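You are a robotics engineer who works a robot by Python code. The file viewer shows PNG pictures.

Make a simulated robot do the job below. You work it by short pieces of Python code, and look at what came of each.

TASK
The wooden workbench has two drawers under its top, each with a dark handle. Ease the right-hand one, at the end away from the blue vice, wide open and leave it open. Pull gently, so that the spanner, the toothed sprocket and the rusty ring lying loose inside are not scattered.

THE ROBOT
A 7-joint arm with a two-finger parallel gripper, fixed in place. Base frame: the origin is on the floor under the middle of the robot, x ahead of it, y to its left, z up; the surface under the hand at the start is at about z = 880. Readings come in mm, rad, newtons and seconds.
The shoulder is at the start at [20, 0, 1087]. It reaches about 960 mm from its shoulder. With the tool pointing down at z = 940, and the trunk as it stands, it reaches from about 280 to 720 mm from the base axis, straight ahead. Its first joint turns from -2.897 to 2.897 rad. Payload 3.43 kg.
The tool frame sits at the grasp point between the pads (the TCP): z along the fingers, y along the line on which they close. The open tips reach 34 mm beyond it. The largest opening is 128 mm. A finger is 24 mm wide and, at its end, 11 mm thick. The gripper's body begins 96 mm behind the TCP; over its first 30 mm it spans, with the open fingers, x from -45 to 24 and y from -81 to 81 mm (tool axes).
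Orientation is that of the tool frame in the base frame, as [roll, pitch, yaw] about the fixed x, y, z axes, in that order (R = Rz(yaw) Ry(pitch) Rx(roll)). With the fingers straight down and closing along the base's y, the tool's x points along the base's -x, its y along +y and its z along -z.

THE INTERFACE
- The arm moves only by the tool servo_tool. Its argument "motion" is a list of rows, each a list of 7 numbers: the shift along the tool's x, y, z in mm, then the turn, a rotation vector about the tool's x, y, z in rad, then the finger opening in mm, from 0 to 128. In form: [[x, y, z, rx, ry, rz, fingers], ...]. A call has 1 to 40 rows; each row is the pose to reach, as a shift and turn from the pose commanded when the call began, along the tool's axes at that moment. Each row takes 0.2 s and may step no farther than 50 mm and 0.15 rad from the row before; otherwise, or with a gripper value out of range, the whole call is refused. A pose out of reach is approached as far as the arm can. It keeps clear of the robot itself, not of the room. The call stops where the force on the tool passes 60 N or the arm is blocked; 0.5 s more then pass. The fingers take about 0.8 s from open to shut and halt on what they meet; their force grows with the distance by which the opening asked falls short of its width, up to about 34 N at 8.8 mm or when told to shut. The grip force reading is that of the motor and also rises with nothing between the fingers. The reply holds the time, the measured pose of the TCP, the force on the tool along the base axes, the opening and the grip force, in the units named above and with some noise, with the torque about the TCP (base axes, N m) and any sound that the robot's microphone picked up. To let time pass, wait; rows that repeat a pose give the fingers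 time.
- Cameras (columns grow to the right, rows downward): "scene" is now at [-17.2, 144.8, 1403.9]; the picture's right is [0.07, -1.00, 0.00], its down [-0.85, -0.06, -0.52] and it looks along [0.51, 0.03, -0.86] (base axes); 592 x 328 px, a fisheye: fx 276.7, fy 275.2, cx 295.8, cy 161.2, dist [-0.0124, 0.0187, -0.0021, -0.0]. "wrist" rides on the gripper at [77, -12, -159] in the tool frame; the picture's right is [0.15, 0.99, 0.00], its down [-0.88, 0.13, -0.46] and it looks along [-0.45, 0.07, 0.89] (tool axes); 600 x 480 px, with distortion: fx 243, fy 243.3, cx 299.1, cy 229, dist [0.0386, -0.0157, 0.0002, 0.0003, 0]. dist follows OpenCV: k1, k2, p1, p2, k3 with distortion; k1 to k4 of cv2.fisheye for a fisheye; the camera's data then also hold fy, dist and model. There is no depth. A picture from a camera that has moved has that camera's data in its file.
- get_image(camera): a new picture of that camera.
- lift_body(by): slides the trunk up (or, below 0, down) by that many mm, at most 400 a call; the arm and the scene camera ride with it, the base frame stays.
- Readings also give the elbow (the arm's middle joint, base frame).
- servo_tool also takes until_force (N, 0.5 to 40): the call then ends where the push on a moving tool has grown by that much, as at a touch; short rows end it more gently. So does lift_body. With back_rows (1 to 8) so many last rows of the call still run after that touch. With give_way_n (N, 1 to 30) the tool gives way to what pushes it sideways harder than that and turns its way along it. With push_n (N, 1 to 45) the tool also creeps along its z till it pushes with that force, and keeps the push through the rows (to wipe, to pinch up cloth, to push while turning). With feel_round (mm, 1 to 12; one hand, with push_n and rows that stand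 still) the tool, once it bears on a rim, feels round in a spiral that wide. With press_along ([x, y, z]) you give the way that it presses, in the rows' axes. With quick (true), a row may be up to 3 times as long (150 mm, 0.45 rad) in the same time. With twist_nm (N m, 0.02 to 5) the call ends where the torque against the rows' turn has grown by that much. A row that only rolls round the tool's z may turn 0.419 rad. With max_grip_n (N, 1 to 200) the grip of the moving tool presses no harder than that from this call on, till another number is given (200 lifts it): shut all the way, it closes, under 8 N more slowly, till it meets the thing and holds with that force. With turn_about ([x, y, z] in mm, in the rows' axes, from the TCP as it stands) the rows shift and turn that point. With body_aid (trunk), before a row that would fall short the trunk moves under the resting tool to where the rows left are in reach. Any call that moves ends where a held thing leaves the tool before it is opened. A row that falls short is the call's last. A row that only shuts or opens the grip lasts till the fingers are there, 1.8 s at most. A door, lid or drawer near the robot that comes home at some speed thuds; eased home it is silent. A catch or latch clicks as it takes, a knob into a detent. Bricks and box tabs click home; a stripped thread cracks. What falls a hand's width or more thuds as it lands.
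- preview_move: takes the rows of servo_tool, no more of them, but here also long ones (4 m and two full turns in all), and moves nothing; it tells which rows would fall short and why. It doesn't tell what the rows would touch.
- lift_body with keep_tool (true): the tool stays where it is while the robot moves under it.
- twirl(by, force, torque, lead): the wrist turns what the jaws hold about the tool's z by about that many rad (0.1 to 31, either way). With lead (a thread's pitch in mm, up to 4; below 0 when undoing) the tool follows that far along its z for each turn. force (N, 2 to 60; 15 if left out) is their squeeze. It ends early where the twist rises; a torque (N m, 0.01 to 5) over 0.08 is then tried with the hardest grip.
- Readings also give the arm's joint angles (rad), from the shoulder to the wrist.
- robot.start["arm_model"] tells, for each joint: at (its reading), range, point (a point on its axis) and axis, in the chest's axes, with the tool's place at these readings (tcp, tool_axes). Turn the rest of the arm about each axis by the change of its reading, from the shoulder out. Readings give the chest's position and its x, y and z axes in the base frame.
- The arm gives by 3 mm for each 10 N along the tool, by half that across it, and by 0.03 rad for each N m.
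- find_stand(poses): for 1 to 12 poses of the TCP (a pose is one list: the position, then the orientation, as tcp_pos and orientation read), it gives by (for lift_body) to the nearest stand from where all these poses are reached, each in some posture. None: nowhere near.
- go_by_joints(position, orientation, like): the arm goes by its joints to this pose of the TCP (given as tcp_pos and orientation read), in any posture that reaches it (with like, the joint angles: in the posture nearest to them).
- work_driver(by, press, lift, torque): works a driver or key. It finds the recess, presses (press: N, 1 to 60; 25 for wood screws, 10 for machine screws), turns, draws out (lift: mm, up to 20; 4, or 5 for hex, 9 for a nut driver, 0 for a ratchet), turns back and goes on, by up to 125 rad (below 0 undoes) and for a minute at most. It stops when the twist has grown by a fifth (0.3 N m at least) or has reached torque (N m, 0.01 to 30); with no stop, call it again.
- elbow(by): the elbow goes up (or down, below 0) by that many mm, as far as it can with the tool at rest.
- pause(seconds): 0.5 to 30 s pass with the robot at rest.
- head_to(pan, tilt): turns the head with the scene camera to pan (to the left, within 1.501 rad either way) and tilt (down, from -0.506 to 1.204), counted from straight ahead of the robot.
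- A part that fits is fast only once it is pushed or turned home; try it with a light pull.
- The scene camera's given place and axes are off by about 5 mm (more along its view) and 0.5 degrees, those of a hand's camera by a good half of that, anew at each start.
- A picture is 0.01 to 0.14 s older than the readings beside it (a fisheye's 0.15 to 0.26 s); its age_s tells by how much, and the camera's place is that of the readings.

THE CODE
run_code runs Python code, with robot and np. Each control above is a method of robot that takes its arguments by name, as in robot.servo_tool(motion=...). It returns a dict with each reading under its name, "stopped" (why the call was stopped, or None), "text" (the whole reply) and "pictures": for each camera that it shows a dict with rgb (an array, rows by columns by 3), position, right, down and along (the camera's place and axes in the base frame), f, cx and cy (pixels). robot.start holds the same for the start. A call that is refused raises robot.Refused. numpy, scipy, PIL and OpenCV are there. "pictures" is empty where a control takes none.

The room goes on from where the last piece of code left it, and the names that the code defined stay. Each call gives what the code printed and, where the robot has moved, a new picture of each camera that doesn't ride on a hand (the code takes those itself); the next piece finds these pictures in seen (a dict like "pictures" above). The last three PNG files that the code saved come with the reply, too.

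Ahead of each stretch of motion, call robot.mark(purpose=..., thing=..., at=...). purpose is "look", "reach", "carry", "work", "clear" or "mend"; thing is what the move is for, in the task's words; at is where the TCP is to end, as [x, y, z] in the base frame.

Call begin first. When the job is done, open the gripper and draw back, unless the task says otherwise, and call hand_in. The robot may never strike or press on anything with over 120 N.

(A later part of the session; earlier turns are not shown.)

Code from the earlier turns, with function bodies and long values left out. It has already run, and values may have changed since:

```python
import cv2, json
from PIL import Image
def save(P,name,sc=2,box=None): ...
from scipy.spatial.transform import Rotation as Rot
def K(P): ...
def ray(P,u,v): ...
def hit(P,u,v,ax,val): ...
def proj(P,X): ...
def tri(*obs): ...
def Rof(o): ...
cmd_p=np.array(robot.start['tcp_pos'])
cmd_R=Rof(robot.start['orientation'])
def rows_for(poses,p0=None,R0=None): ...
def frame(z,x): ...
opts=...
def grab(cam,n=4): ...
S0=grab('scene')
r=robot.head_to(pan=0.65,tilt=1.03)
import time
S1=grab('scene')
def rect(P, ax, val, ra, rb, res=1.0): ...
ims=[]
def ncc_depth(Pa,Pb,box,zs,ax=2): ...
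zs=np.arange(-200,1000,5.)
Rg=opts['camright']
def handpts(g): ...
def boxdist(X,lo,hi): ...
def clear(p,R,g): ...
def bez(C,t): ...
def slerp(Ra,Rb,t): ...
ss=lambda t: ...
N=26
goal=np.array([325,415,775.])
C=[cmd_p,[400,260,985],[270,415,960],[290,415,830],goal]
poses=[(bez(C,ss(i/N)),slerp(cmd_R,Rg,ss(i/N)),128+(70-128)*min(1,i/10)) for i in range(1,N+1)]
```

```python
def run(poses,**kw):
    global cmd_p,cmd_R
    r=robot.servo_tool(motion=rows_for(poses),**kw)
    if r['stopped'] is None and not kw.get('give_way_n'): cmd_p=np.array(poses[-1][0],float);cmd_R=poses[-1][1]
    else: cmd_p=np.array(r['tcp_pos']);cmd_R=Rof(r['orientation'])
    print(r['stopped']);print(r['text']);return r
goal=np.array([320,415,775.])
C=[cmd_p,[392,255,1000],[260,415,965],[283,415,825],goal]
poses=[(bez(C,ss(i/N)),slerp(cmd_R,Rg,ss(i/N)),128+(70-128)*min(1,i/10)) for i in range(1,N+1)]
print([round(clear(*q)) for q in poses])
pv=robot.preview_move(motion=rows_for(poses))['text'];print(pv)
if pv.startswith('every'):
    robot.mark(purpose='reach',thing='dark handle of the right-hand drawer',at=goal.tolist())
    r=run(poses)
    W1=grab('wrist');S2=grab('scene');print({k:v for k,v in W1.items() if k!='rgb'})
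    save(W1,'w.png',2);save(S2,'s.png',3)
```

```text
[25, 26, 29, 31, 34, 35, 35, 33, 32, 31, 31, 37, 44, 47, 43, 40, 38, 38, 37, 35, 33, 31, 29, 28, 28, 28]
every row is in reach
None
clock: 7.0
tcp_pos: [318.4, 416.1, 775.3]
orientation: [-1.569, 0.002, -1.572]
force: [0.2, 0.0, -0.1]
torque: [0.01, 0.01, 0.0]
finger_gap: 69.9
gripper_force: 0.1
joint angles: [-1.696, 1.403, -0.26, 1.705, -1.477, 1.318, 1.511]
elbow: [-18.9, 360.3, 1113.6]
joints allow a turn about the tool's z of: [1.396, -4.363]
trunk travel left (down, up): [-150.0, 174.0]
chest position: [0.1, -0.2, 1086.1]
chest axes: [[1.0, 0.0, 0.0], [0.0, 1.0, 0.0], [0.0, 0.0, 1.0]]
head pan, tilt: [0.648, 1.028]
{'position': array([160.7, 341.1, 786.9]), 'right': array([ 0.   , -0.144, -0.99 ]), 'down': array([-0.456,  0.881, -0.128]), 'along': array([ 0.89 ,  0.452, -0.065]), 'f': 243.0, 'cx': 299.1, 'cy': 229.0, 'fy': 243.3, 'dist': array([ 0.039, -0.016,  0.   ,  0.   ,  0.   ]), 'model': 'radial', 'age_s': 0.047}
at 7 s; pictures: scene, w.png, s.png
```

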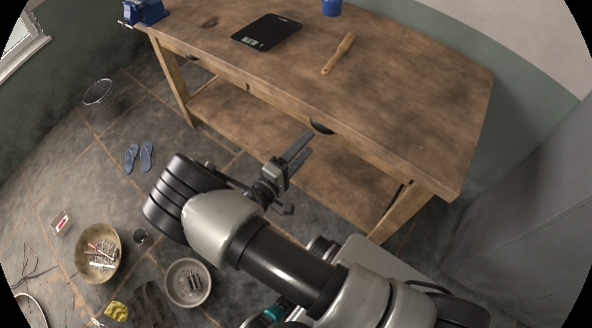

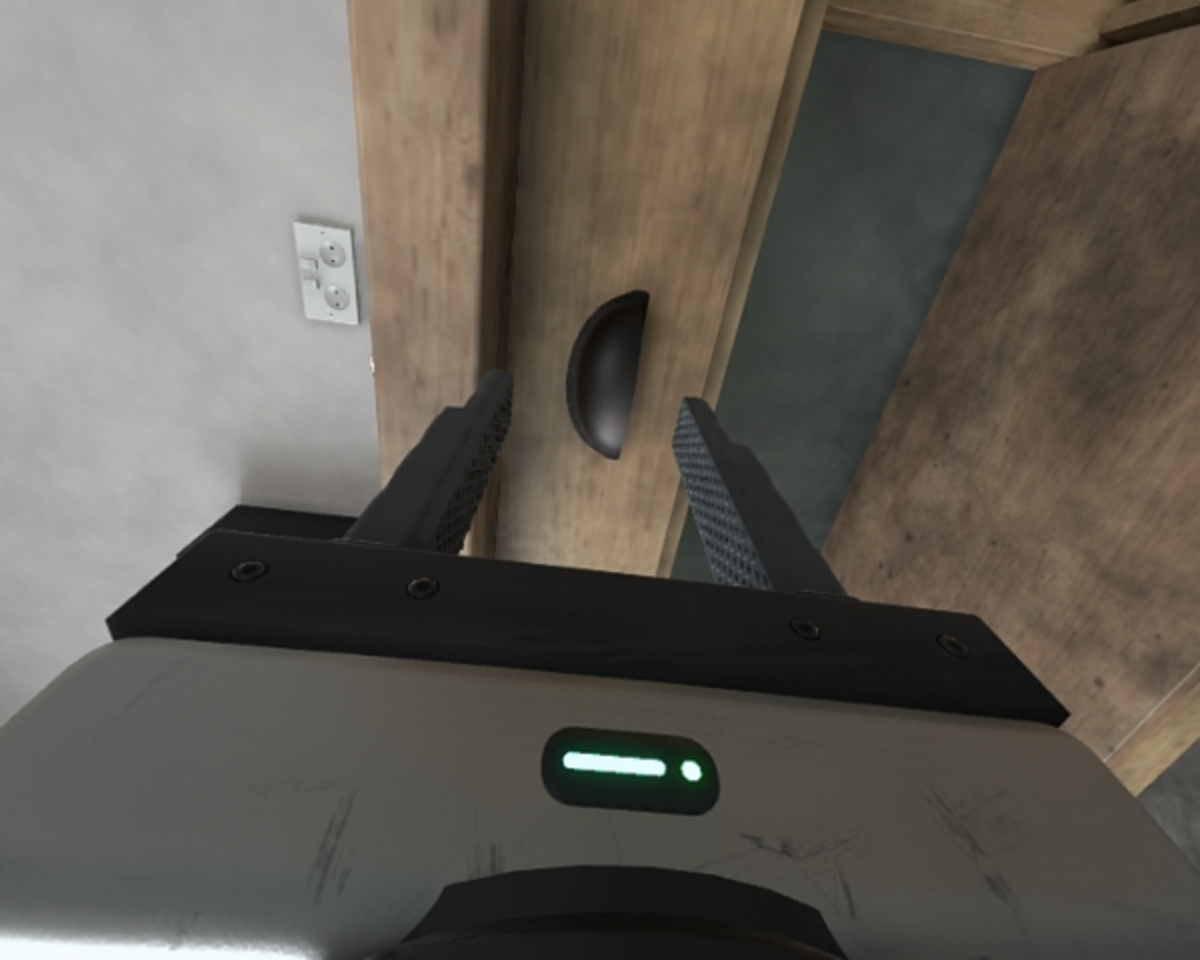

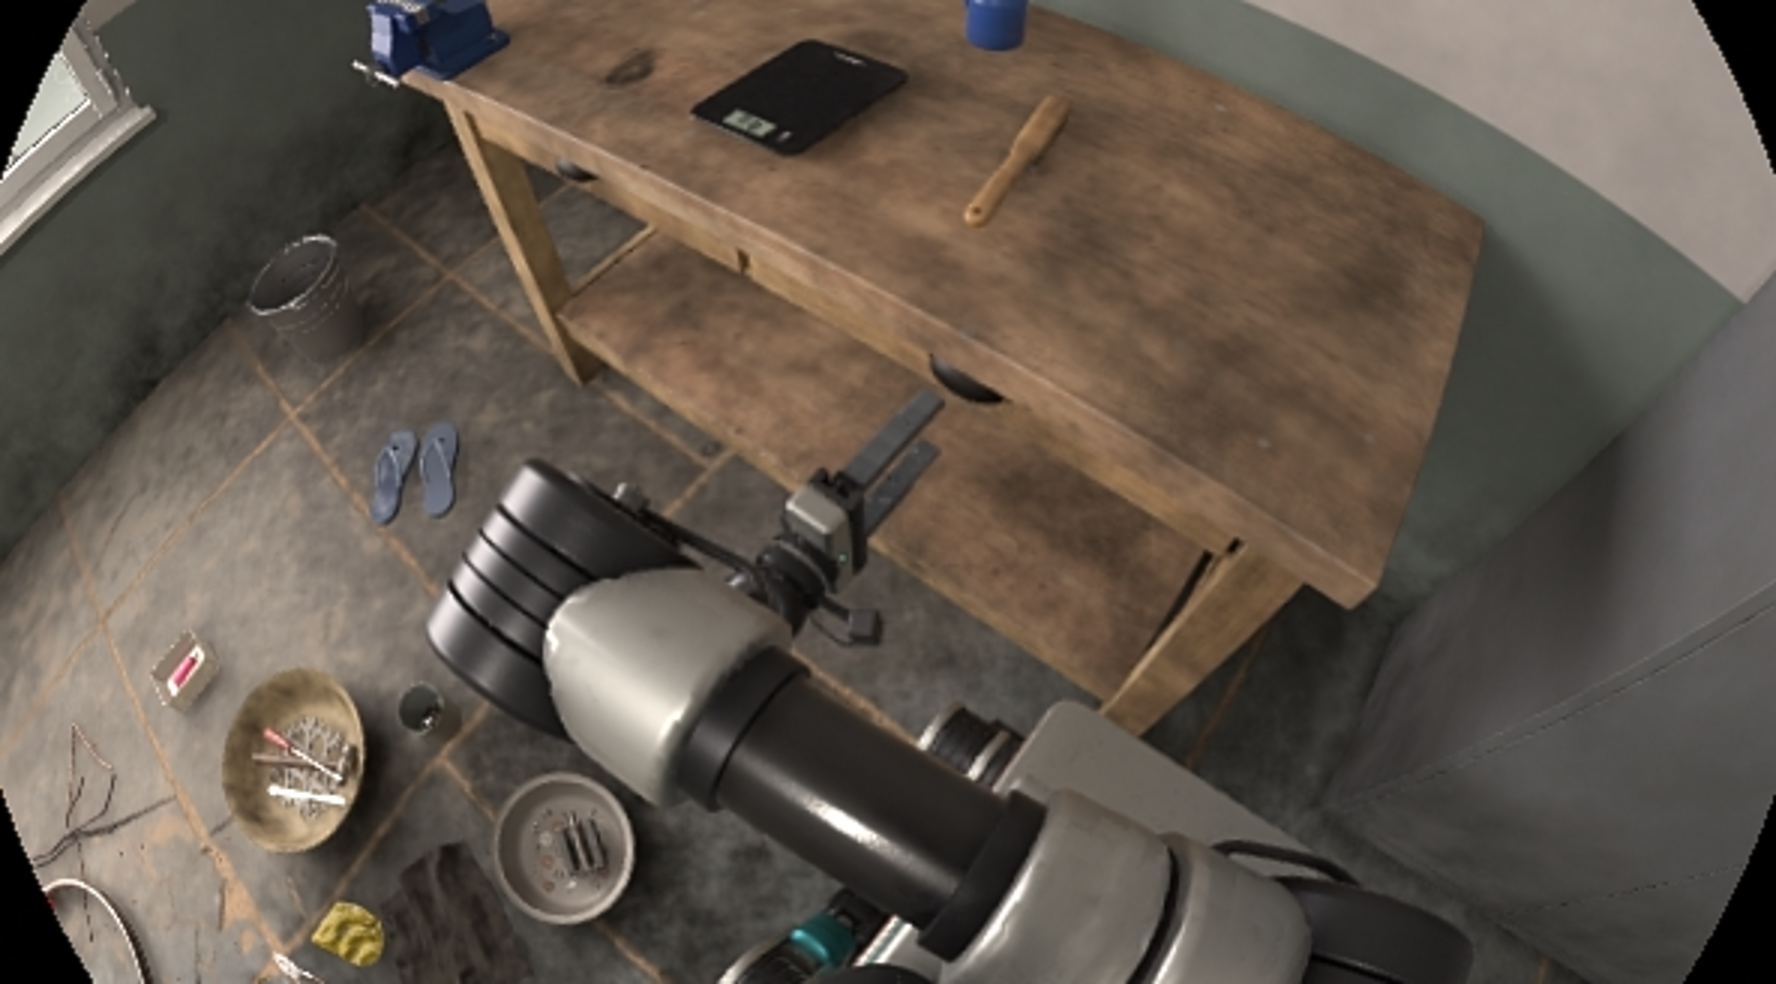

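```python
def gam(a,g=0.6): return (255*(a/255.)**g).astype(np.uint8)
W1=grab('wrist',8)
Image.fromarray(gam(W1['rgb'][130:245,240:380])).resize((1260,1035),Image.BICUBIC).save('a.png')
Image.fromarray(gam(rect(W1,0,420,(2,890,700),(1,540,290),0.2),0.7)).save('b.png')
Image.fromarray(np.vstack([rect(P,2,765,(0,450,350),(1,540,290),0.2) for P in (S0,S2)])).save('c.png')
for x in (410,415,420,425,430):
    print(x,'ends',hit(W1,649/2,292/2,0,x),hit(W1,618/2,459/2,0,x),'top',hit(W1,567/2,380/2,0,x),'dr bottom',hit(W1,740/2,260/2,0,x)[2],'rail bottom',hit(W1,757/2,265/2,0,x)[2],'dr top',hit(W1,514/2,230/2,0,x)[2],'S0 bottom',hit(S0,(150+900/8),(110+322/8),0,x)[2])
print('top edge',hit(W1,364/2,230/2,0,381),hit(W1,482/2,230/2,0,381))
```

```text
410 ends [410.    373.954 757.091] [410.    466.654 757.177] top [410.    423.925 791.7  ] dr bottom 717.2542556605669 rail bottom 708.6689192473075 dr top 824.031359475776 S0 bottom 744.0069583265631
415 ends [415.    374.613 756.493] [415.    469.172 756.581] top [415.    425.586 791.796] dr bottom 715.8574296609794 rail bottom 707.0999043906551 dr top 824.7760718599673 S0 bottom 736.2834910785126
420 ends [420.    375.271 755.895] [420.    471.691 755.985] top [420.    427.247 791.892] dr bottom 714.4606036613919 rail bottom 705.5308895340025 dr top 825.5207842441584 S0 bottom 728.5600238304621
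425 ends [425.    375.93  755.298] [425.    474.209 755.389] top [425.    428.908 791.989] dr bottom 713.0637776618044 rail bottom 703.9618746773501 dr top 826.2654966283498 S0 bottom 720.8365565824115
430 ends [430.    376.589 754.7  ] [430.    476.727 754.793] top [430.    430.569 792.085] dr bottom 711.6669516622169 rail bottom 702.3928598206976 dr top 827.0102090125409 S0 bottom 713.113089334361
top edge [381.    363.675 879.836] [381.    356.45  832.597]
at 7 s; pictures: a.png, b.png, c.png
```

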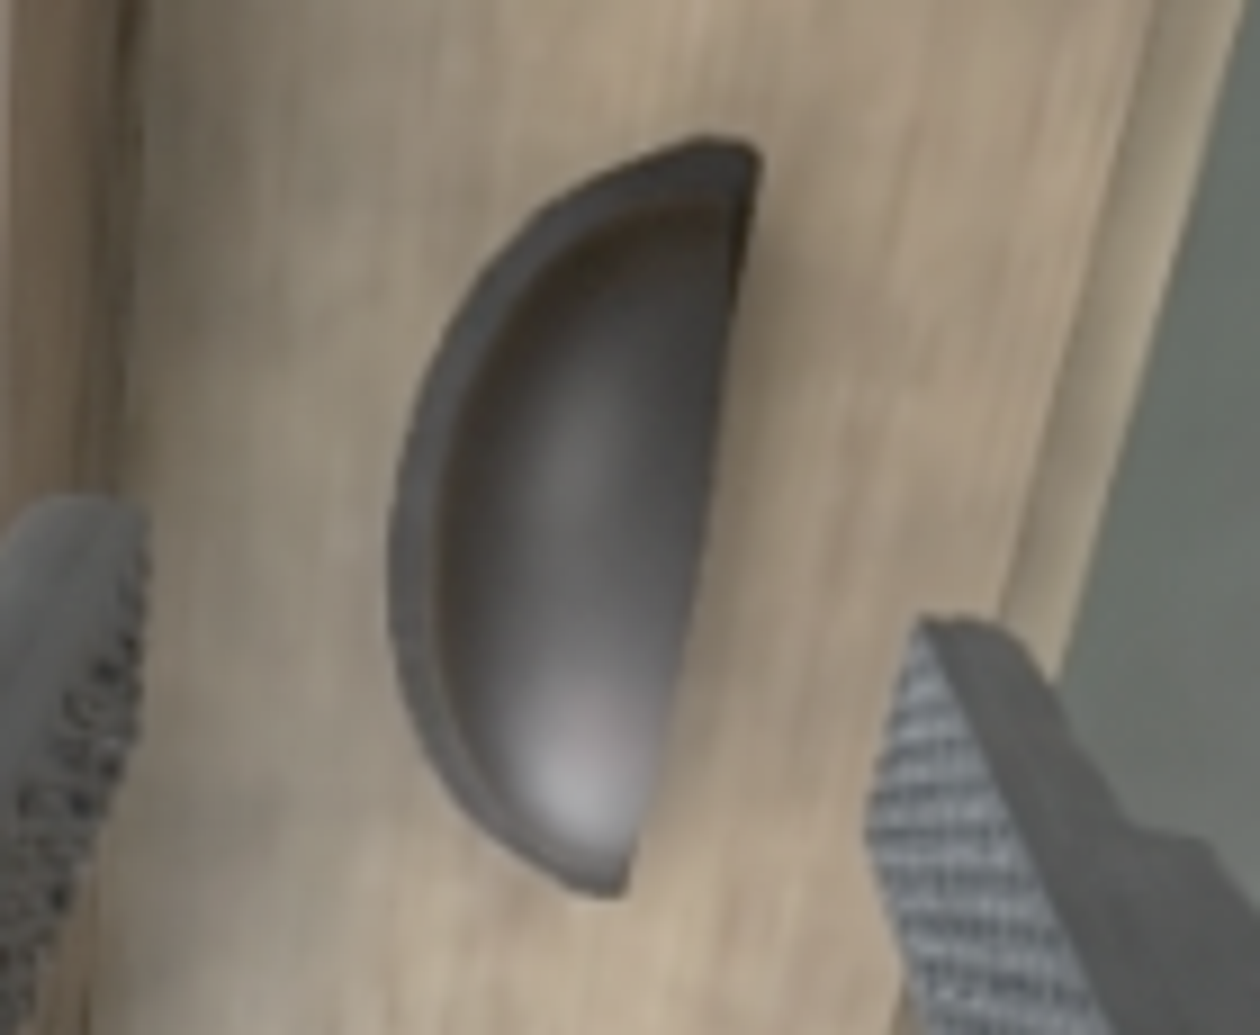

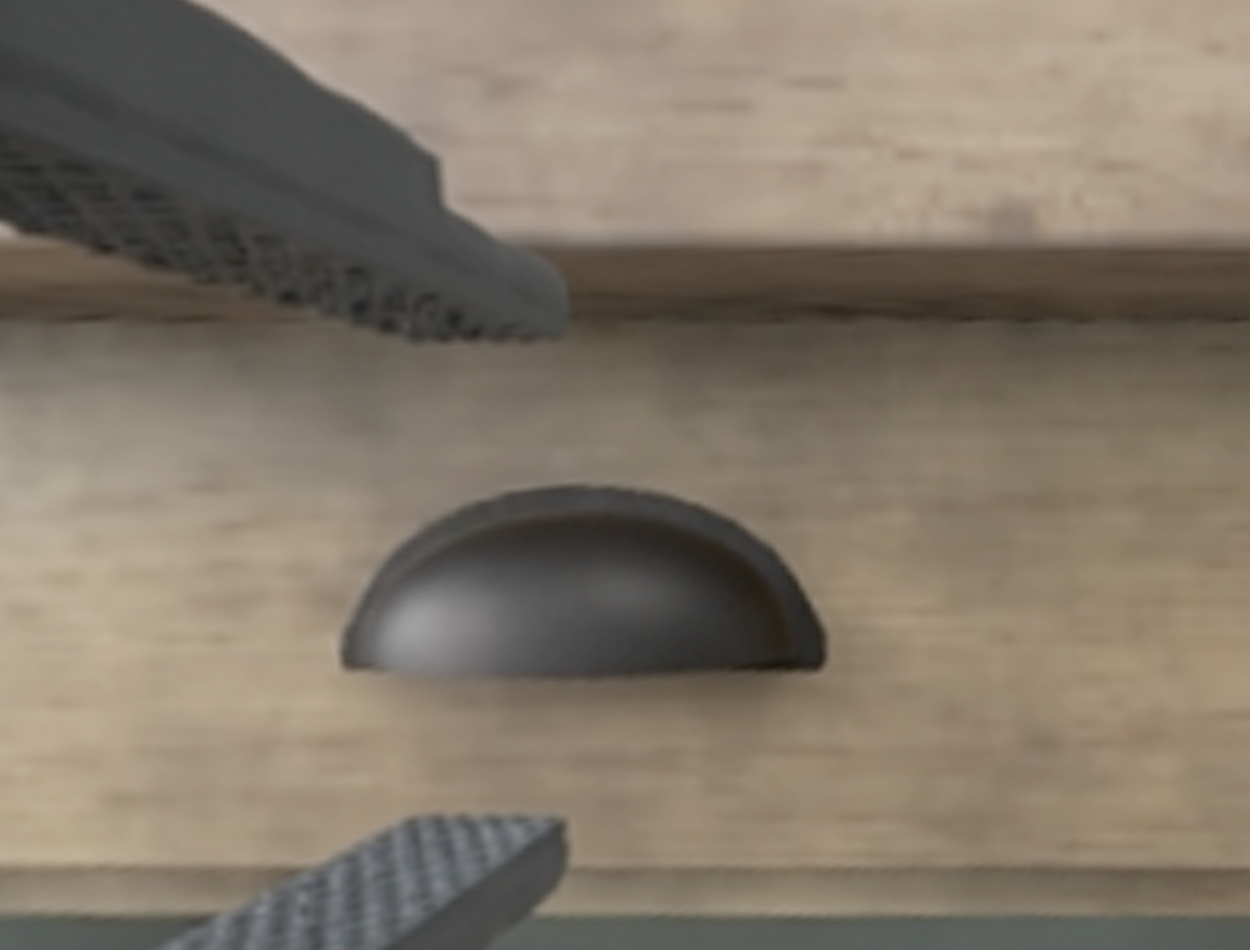

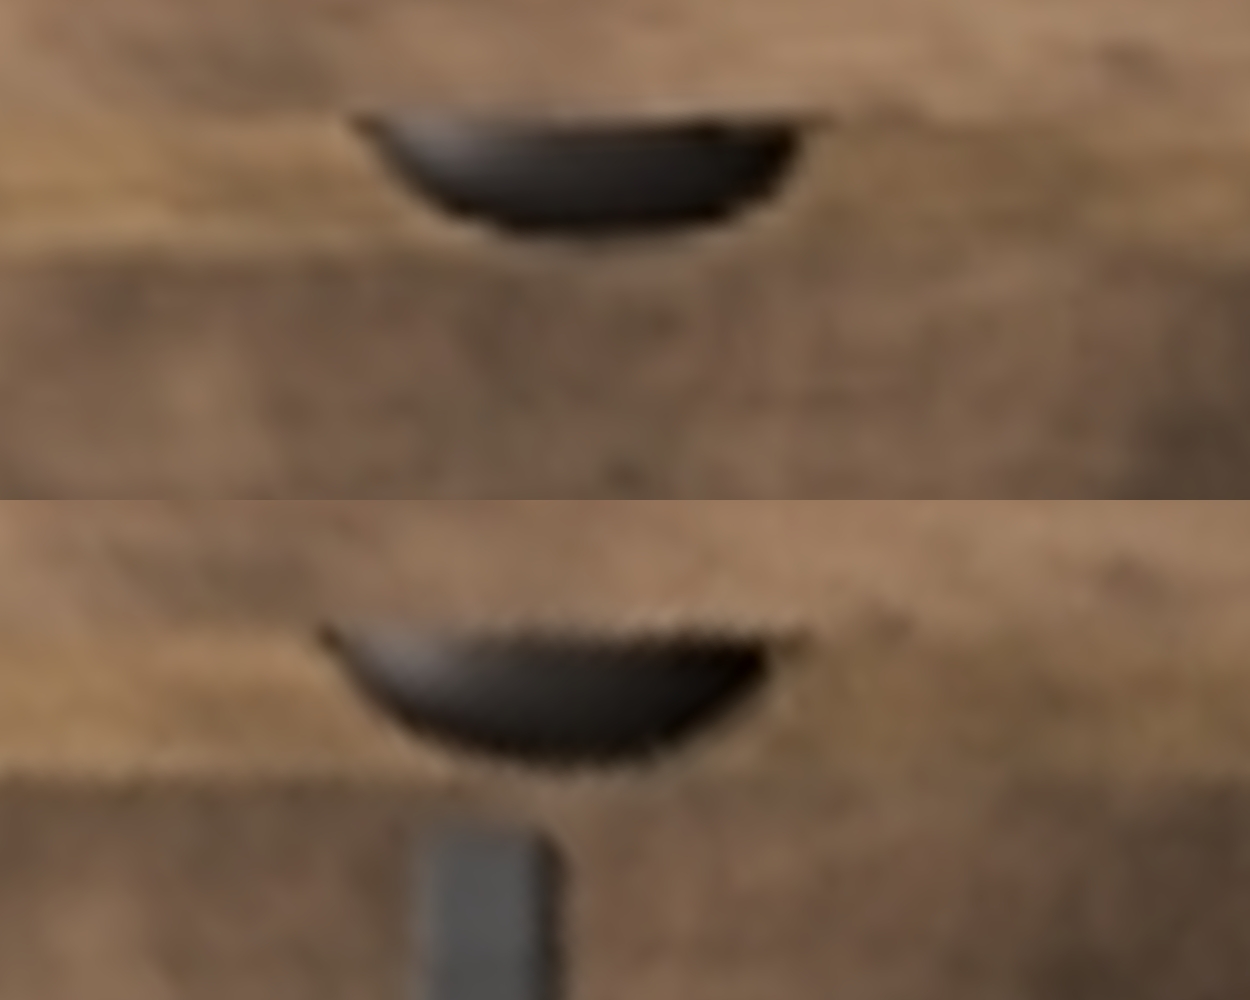

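```python
goal=np.array([384,425,770.5])
C=[cmd_p,[345,424,771],[365,425,770.5],goal];n=8
poses=[(bez(C,ss(i/n)),Rg,70+(54-70)*min(1,i/4)) for i in range(1,n+1)]
robot.mark(purpose='reach',thing='dark handle of the right-hand drawer',at=[393,426,771])
r=run(poses)
W2=grab('wrist',8);print({k:v for k,v in W2.items() if k!='rgb'})
save(W2,'w.png',2)
Image.fromarray(gam(rect(W2,0,430,(2,860,700),(1,540,290),0.2),0.7)).save('b.png')
xs=np.arange(405,455,.5)
for b in [(280,20,380,60),(275,60,370,110),(265,110,370,135),(270,5,330,40),(330,5,390,40)]: print(b,ncc_depth(W2,W1,b,xs,0))
```

```text
None
clock: 8.9
tcp_pos: [383.5, 425.7, 773.2]
orientation: [-1.567, 0.002, -1.574]
force: [-0.7, -0.7, 0.6]
torque: [0.01, -0.01, -0.02]
finger_gap: 54.0
gripper_force: 0.2
joint angles: [-1.602, 1.445, -0.33, 1.618, -1.553, 1.244, 1.485]
elbow: [18.8, 361.2, 1101.2]
joints allow a turn about the tool's z of: [1.396, -4.363]
trunk travel left (down, up): [-150.0, 174.0]
chest position: [0.1, -0.2, 1086.1]
chest axes: [[1.0, 0.0, 0.0], [0.0, 1.0, 0.0], [0.0, 0.0, 1.0]]
head pan, tilt: [0.648, 1.028]
{'position': array([224.8, 350.7, 782.6]), 'right': array([ 0.   , -0.145, -0.989]), 'down': array([-0.454,  0.881, -0.129]), 'along': array([ 0.891,  0.449, -0.066]), 'f': 243.0, 'cx': 299.1, 'cy': 229.0, 'fy': 243.3, 'dist': array([ 0.039, -0.016,  0.   ,  0.   ,  0.   ]), 'model': 'radial', 'age_s': 0.026}
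(280, 20, 380, 60) (np.float64(427.5), np.float64(0.8705055992630494))
(275, 60, 370, 110) (np.float64(423.5), np.float64(0.8462977891864113))
(265, 110, 370, 135) (np.float64(447.5), np.float64(0.7178310029340853))
(270, 5, 330, 40) (np.float64(443.0), np.float64(0.9477505477039797))
(330, 5, 390, 40) (np.float64(431.5), np.float64(0.8203975801059157))
at 9 s; pictures: scene, w.png, b.png
```

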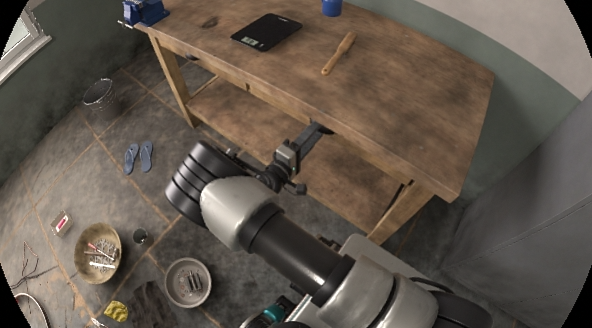

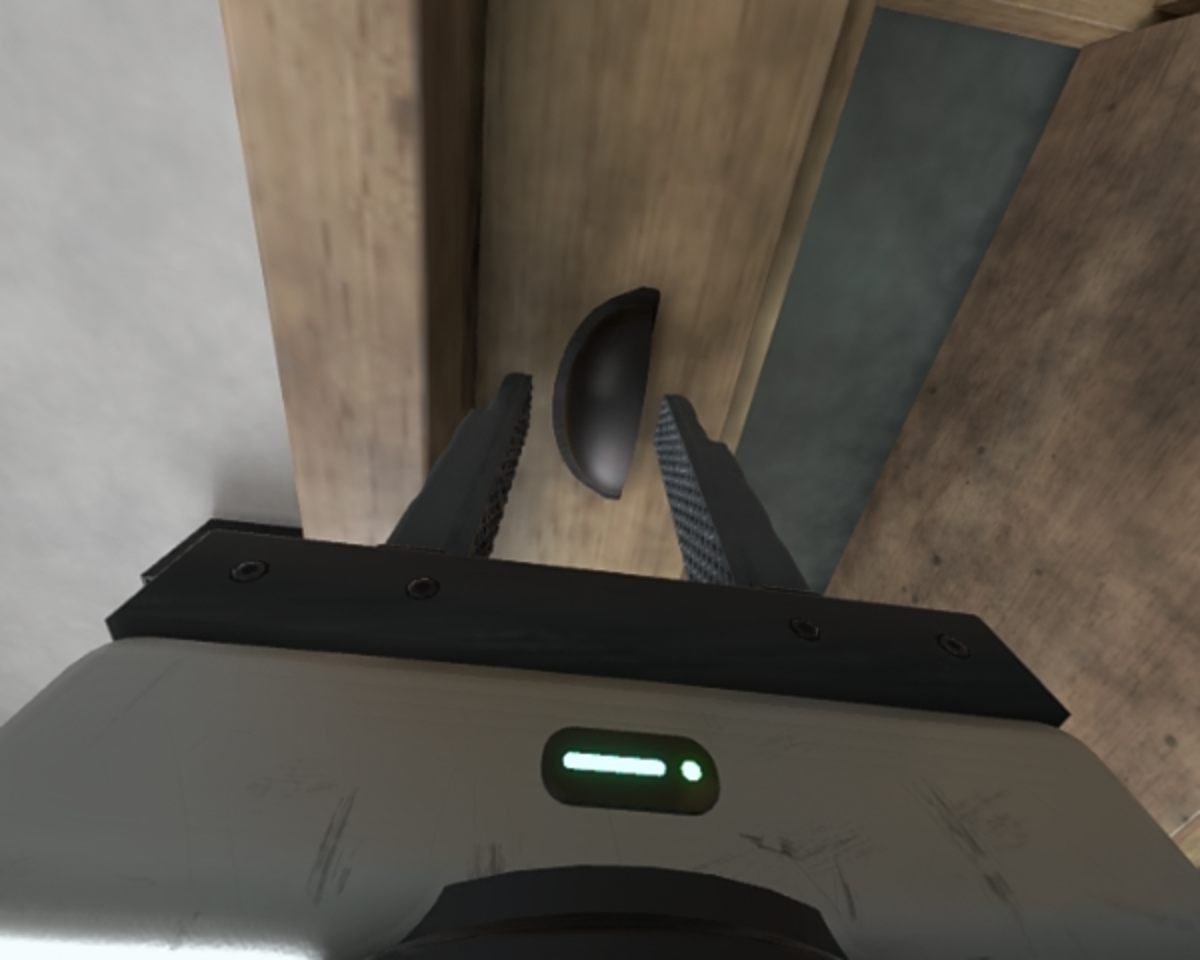

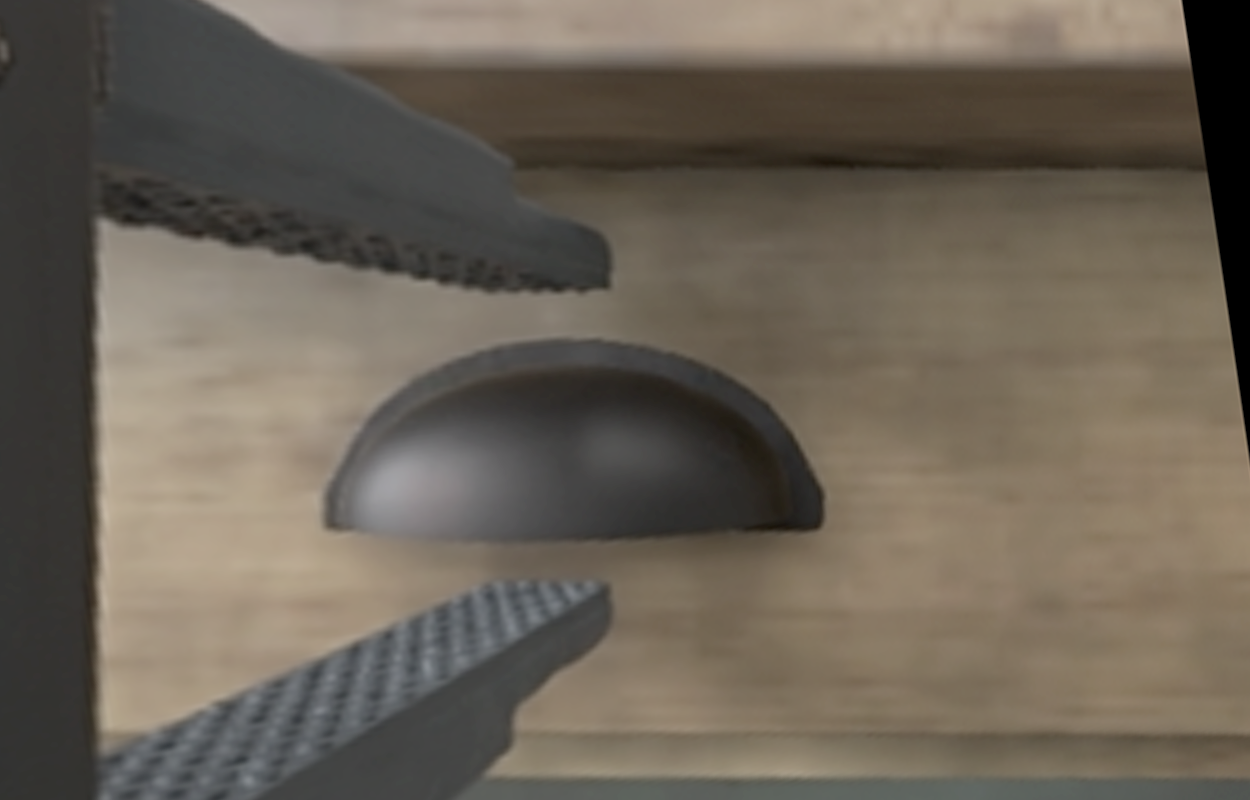

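```python
poses=[([384+1.5*i,425,770.5-2.5*min(1,i/4)],Rg,54) for i in range(1,13)]
robot.mark(purpose='reach',thing='dark handle of the right-hand drawer',at=[395,425.5,768.5])
r=run(poses,until_force=3)
W3=grab('wrist',4);print(W3['position'])
Image.fromarray(gam(rect(W3,0,430,(2,860,700),(1,540,290),0.2),0.7)).save('b.png')
```

```text
None
clock: 11.7
tcp_pos: [400.3, 425.4, 768.5]
orientation: [-1.569, 0.002, -1.572]
force: [-1.0, 0.7, -0.1]
torque: [0.0, 0.0, -0.05]
finger_gap: 54.0
gripper_force: 0.0
joint angles: [-1.576, 1.459, -0.347, 1.595, -1.574, 1.223, 1.485]
elbow: [29.8, 362.2, 1091.8]
joints allow a turn about the tool's z of: [1.396, -4.363]
trunk travel left (down, up): [-150.0, 174.0]
chest position: [0.1, -0.2, 1086.1]
chest axes: [[1.0, 0.0, 0.0], [0.0, 1.0, 0.0], [0.0, 0.0, 1.0]]
head pan, tilt: [0.648, 1.028]
[242.4 349.9 780.2]
at 12 s; pictures: scene, b.png
```

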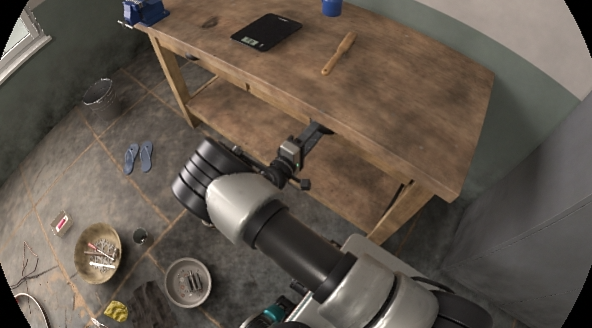

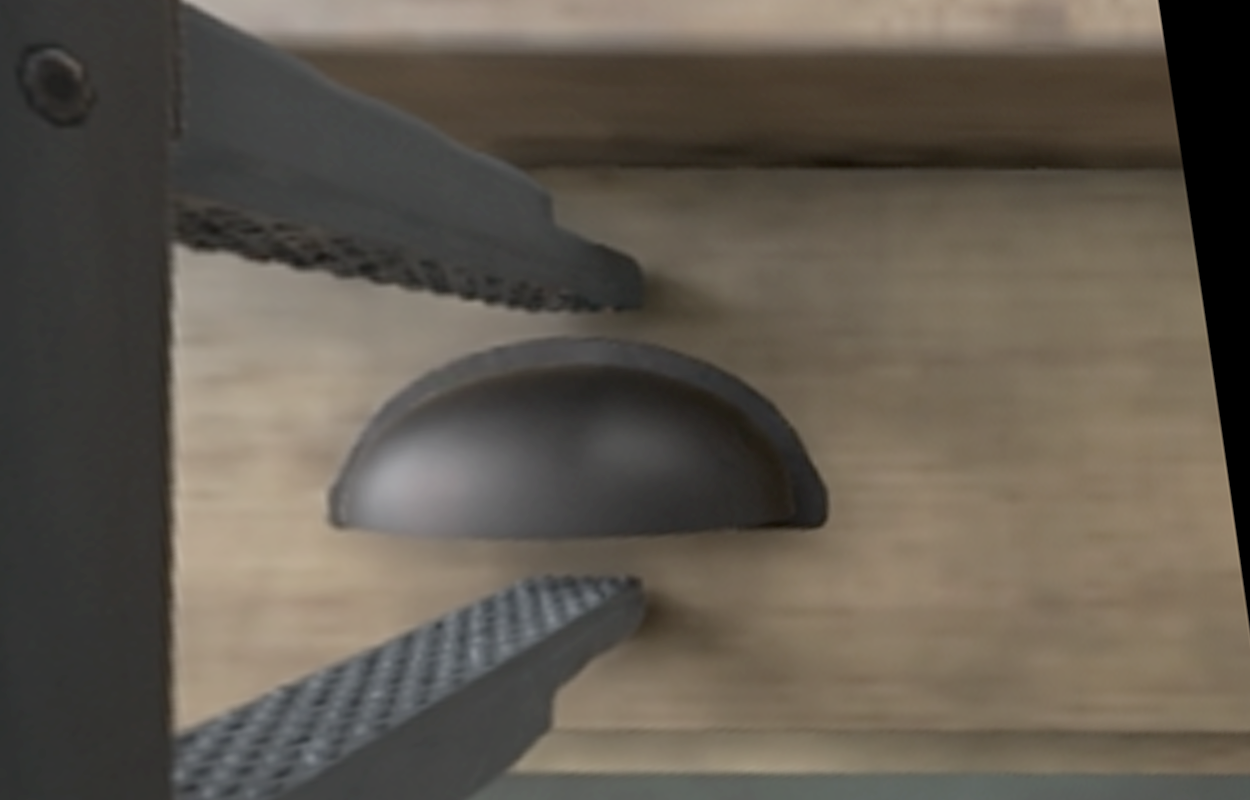

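```python
robot.mark(purpose='reach',thing='dark handle of the right-hand drawer',at=[400,425.4,768.2])
poses=[([401,425,767.7],Rg,42),([401,425,767.7],Rg,0)]
r=run(poses)
W4=grab('wrist',4);print(W4['position'])
Image.fromarray(gam(rect(W4,0,435,(2,860,700),(1,540,290),0.2),0.7)).save('b.png')
print(robot.preview_move(motion=rows_for([([x,425,767.7],Rg,0) for x in (350,300,250,200,150,120,100,80,60,40)]))['text'])
```

```text
None
clock: 12.7
tcp_pos: [401.8, 426.3, 769.8]
orientation: [-1.569, -0.001, -1.571]
force: [2.4, 0.2, 2.1]
torque: [-0.02, 0.11, 0.02]
finger_gap: 33.6
gripper_force: 34.5
joint angles: [-1.576, 1.461, -0.349, 1.593, -1.574, 1.225, 1.484]
elbow: [29.8, 362.2, 1091.8]
joints allow a turn about the tool's z of: [1.396, -4.363]
trunk travel left (down, up): [-150.0, 174.0]
chest position: [0.1, -0.3, 1086.1]
chest axes: [[1.0, 0.0, 0.0], [0.0, 1.0, 0.0001], [0.0, -0.0001, 1.0]]
head pan, tilt: [0.648, 1.028]
[242.8 351.3 779.3]
every row is in reach
at 13 s; pictures: scene, b.png
```

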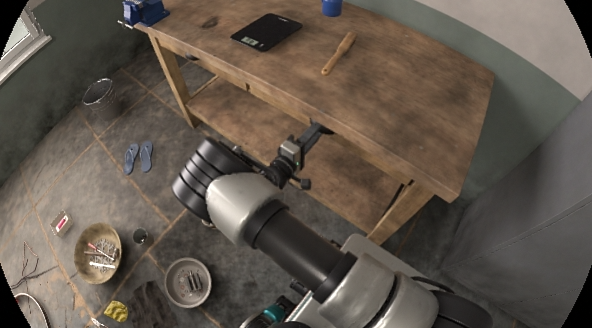

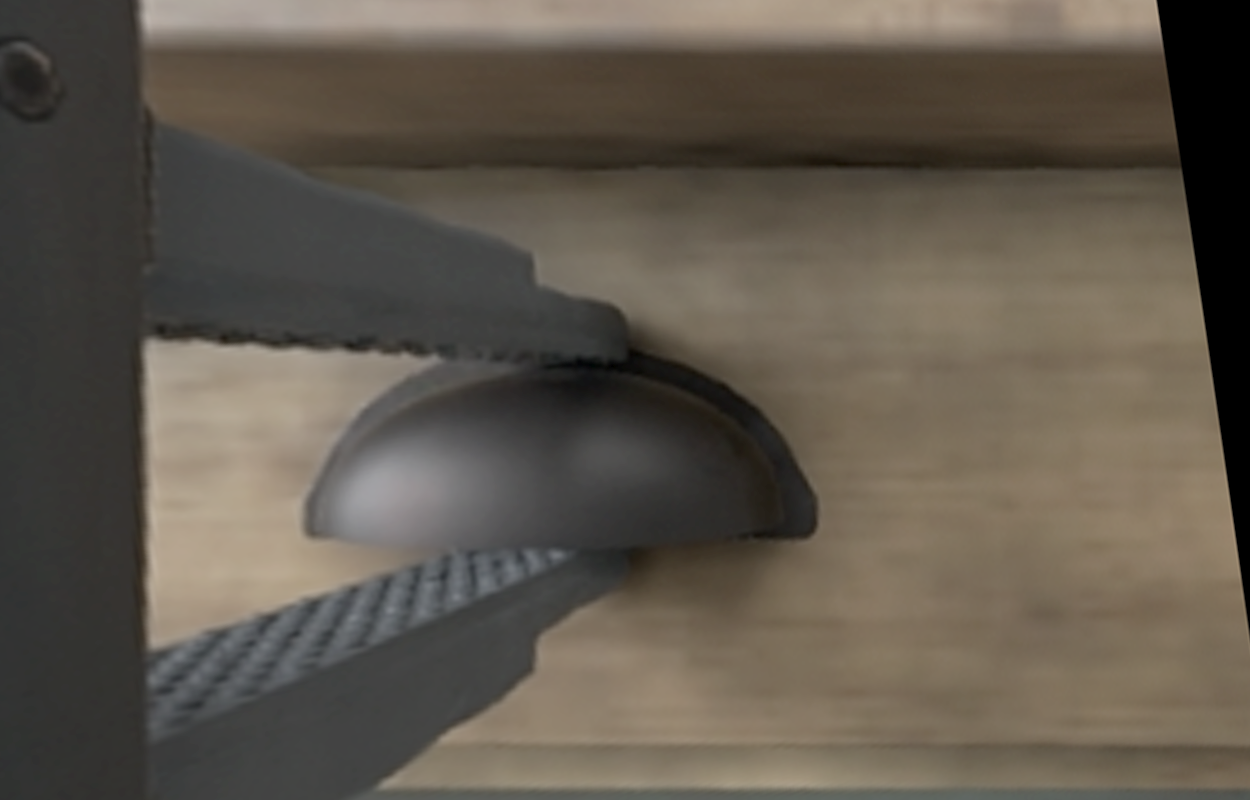

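```python
steps=[0.7,1.5,2.3,3.1,4,4.6]+[5]*30+[4,3,2,1]
d=np.cumsum(steps);p0=cmd_p.copy()
poses=[(p0+[-s,0,0],Rg,0) for s in d]
robot.mark(purpose='work',thing='right-hand drawer',at=poses[-1][0].tolist())
r=run(poses,until_force=25)
W5=grab('wrist',4);S5=grab('scene',4);print(W5['position'])
save(W5,'w.png',2);save(S5,'s.png',3)
```

```text
None
clock: 21.2
tcp_pos: [227.8, 425.8, 769.9]
orientation: [-1.56, 0.002, -1.576]
force: [6.6, -1.1, 5.3]
torque: [0.0, -0.1, -0.02]
finger_gap: 33.6
gripper_force: 34.1
joint angles: [-1.792, 1.412, -0.133, 1.646, -1.356, 1.47, 1.459]
elbow: [-54.9, 353.1, 1107.7]
joints allow a turn about the tool's z of: [0.175, -4.363]
trunk travel left (down, up): [-150.0, 174.0]
chest position: [0.6, 0.4, 1087.5]
chest axes: [[1.0, 0.0, -0.0002], [0.0, 1.0, 0.0003], [0.0002, -0.0003, 1.0]]
head pan, tilt: [0.648, 1.028]
[ 69.  350.4 779.7]
at 21 s; pictures: scene, w.png, s.png
```

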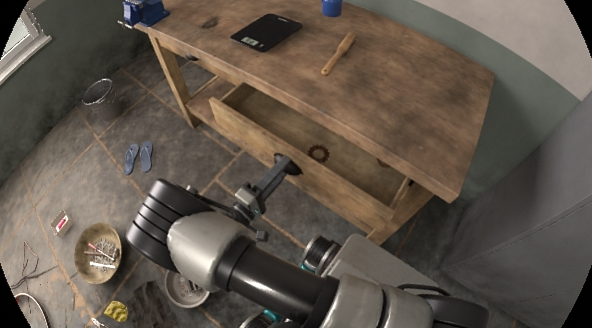

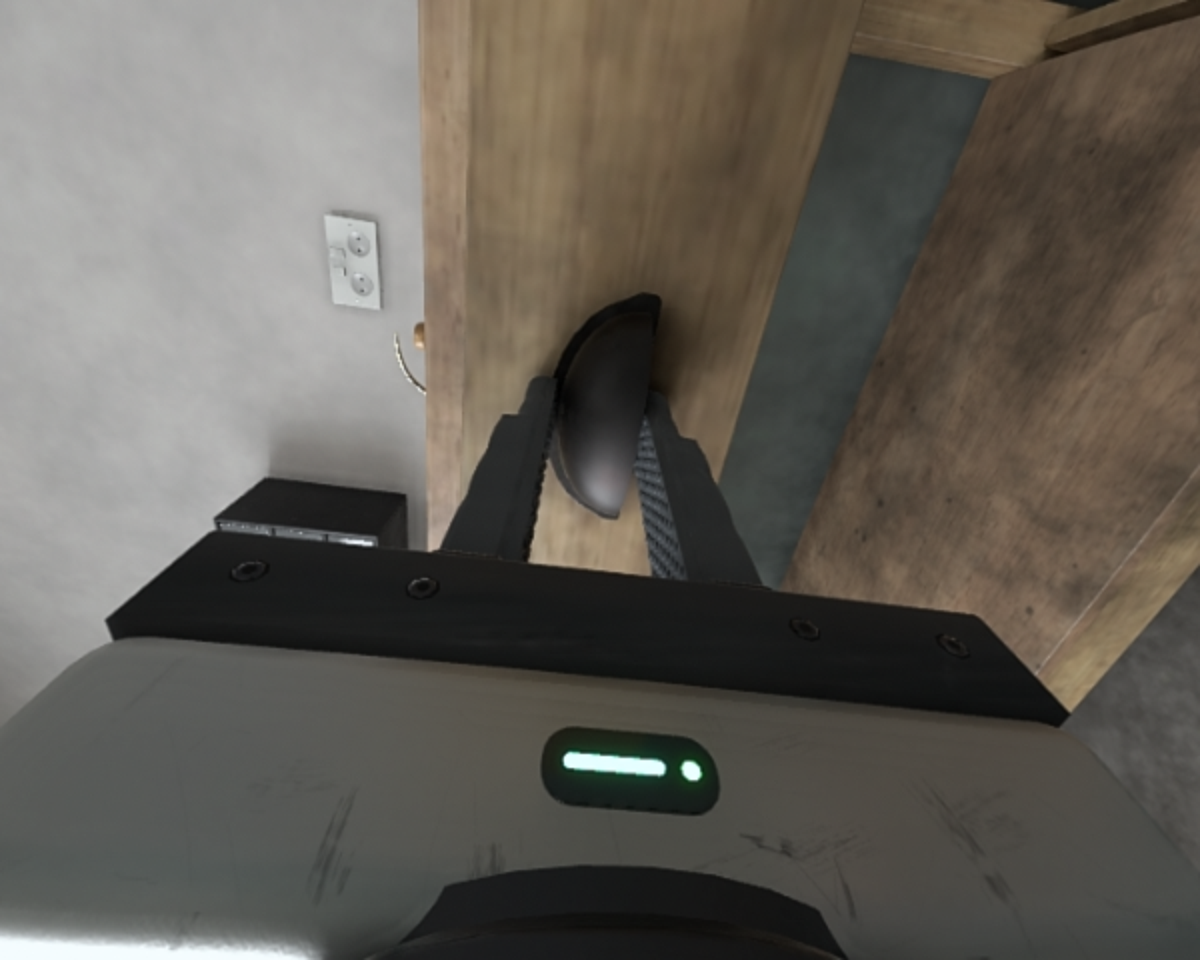

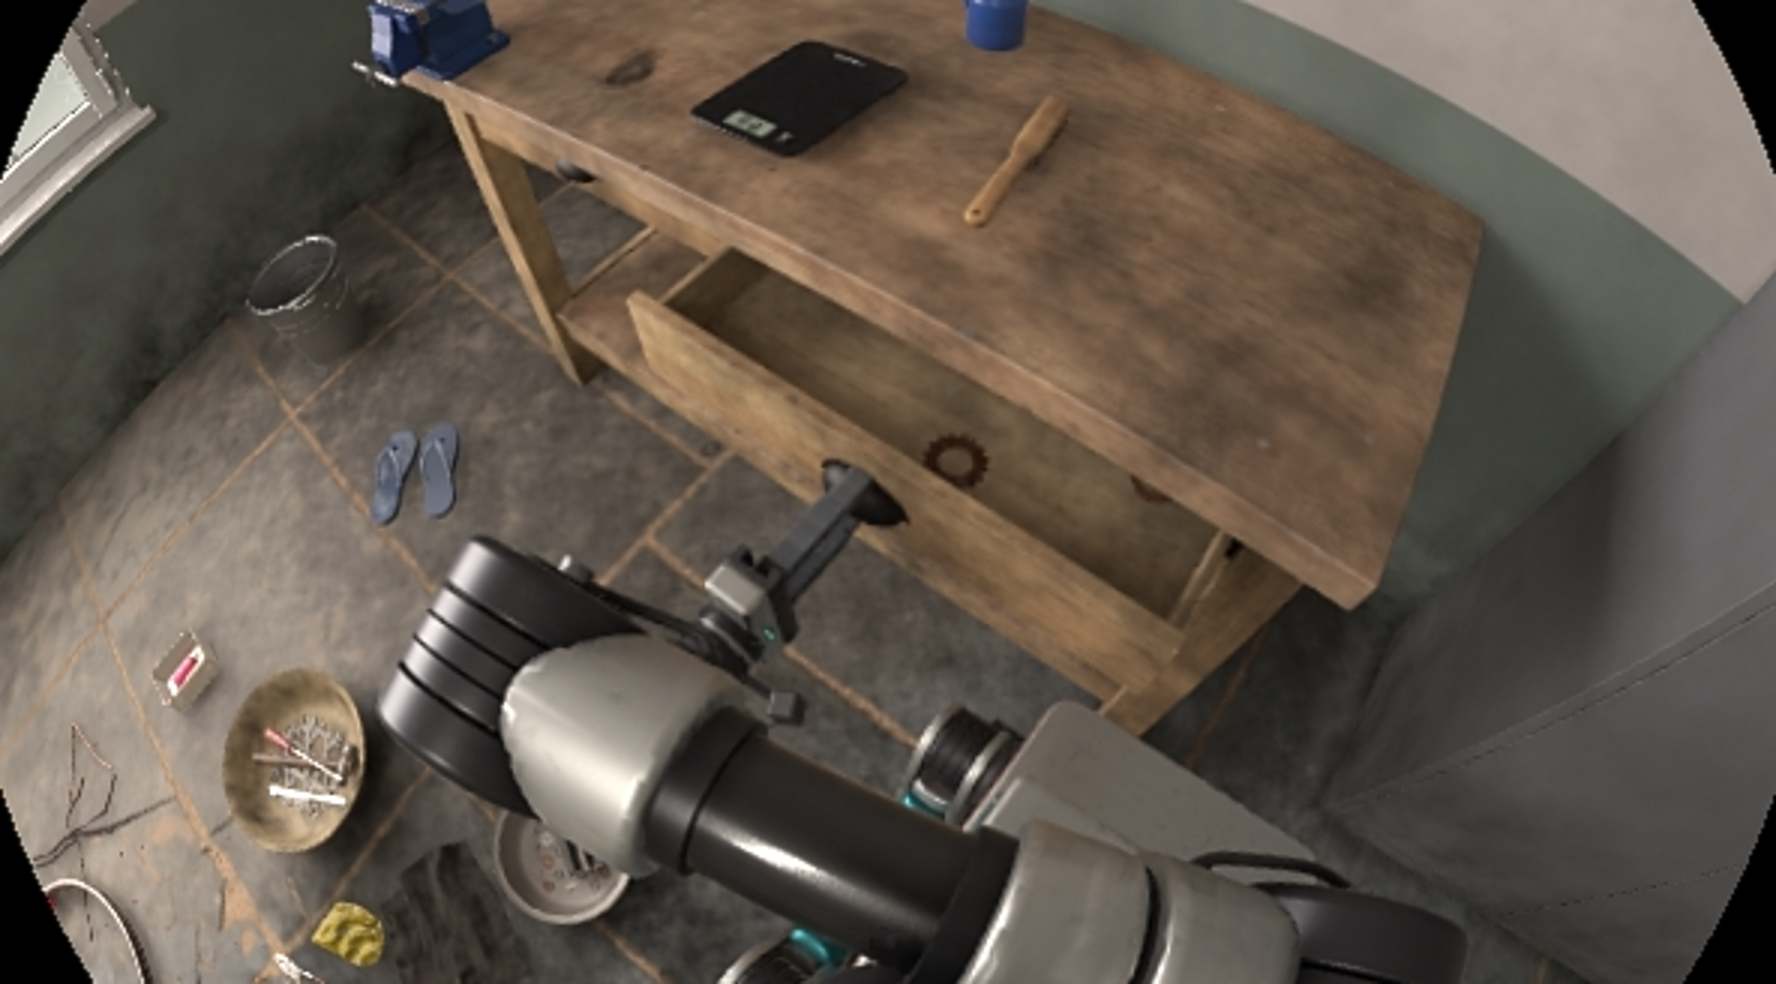

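```python
from scipy.optimize import least_squares
def shift(z,xr,yr,res):
    a=rect(S0,2,z,(0,*xr),(1,*yr),res).mean(2).astype(np.float32);b=rect(S1,2,z,(0,*xr),(1,*yr),res).mean(2).astype(np.float32)
    hp=lambda i:cv2.GaussianBlur(i,(0,0),1)-cv2.GaussianBlur(i,(0,0),10)
    a,b=hp(a),hp(b);m=14
    c=cv2.matchTemplate(b,a[m:-m,m:-m],cv2.TM_CCOEFF_NORMED);_,v,_,l=cv2.minMaxLoc(c);return (-(l[1]-m)*res,-(l[0]-m)*res,round(v,2))
print('floor',shift(0,(350,0),(900,400),2))
print('bench',shift(880,(560,390),(420,200),1))
print('lower tier',shift(580,(310,200),(215,100),1))
for z in (725,800,850,900,930): 
    k=(1404-z)/504;print(z,shift(z,(-17+140*k,-17+0*k),(145+36*k,145-60*k),1))
for y in (130,):
  for x in (100,125,150,175):
    Ry=frame([0,-1,0],[1,0,0])
    print(x,robot.find_stand(poses=[[x,170,770,*Rot.from_matrix(Ry).as_euler('xyz')]])['text'])
print('drawer corner',hit(S5,1178/3,652/3,2,827),'sprocket',hit(S5,956/3,461/3,2,730))
print(robot.preview_move(motion=rows_for([([x,425,768.2],Rg,0) for x in (200,150,120,100,80,60,40,20)]))['text'])
```

```text
floor (-4, 6, 0.94)
bench (-4, 6, 0.97)
lower tier (-7, 6, 0.74)
725 (0, -9, 0.63)
800 (-2, -4, 0.65)
850 (-3, 0, 0.66)
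900 (-4, 3, 0.67)
930 (-5, 5, 0.7)
100 by: 0.0
125 by: 0.0
150 by: 0.0
175 by: 0.0
drawer corner [259.411 126.323 827.   ] sprocket [353.08  391.729 730.   ]
would fall short: row 8 (row 8: the arm would meet the robot's body; short by 9.0 mm and 0.0 rad; the last pose is in reach with the trunk moved by -150.0 mm; with body_aid the robot looks for a place from which the rows are in reach)
at 21 s; pictures: scene
```

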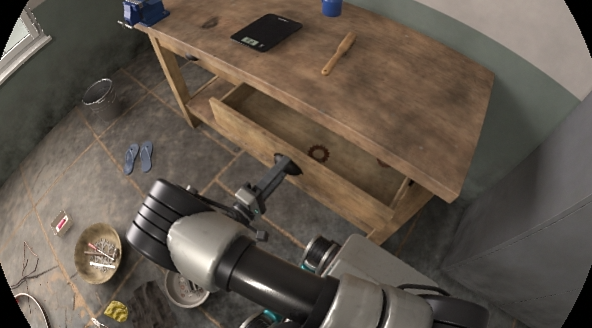

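```python
steps=[1,2,3,4]+[4.6]*12+[4]*6+[3.5]*8+[3]*7+[2.4,1.6,0.8]
d=np.cumsum(steps);p0=cmd_p.copy();print(len(d),p0[0]-d[-1])
poses=[(p0+[-s,0,0.6*min(1,s/30)],Rg,0) for s in d]
robot.mark(purpose='work',thing='right-hand drawer',at=poses[-1][0].tolist())
r=run(poses,until_force=8)
W6=grab('wrist',4);S6=grab('scene',4);print(W6['position'])
save(W6,'w.png',2);save(S6,'s.png',3)
```

```text
40 81.80000000000001
None
clock: 29.4
tcp_pos: [84.7, 426.7, 769.3]
orientation: [-1.558, 0.002, -1.576]
force: [6.8, 0.0, 1.1]
torque: [-0.01, -0.23, -0.03]
finger_gap: 33.6
gripper_force: 33.9
joint angles: [-1.789, 1.456, 0.236, 1.51, -1.36, 1.85, 1.45]
elbow: [-65.1, 350.5, 1097.1]
joints allow a turn about the tool's z of: [0.0, -4.363]
trunk travel left (down, up): [-150.0, 174.0]
chest position: [-0.4, 0.3, 1088.5]
chest axes: [[1.0, 0.0, -0.0003], [0.0, 1.0, 0.0001], [0.0003, -0.0001, 1.0]]
head pan, tilt: [0.648, 1.028]
[-74.  350.6 779. ]
at 29 s; pictures: scene, w.png, s.png
```

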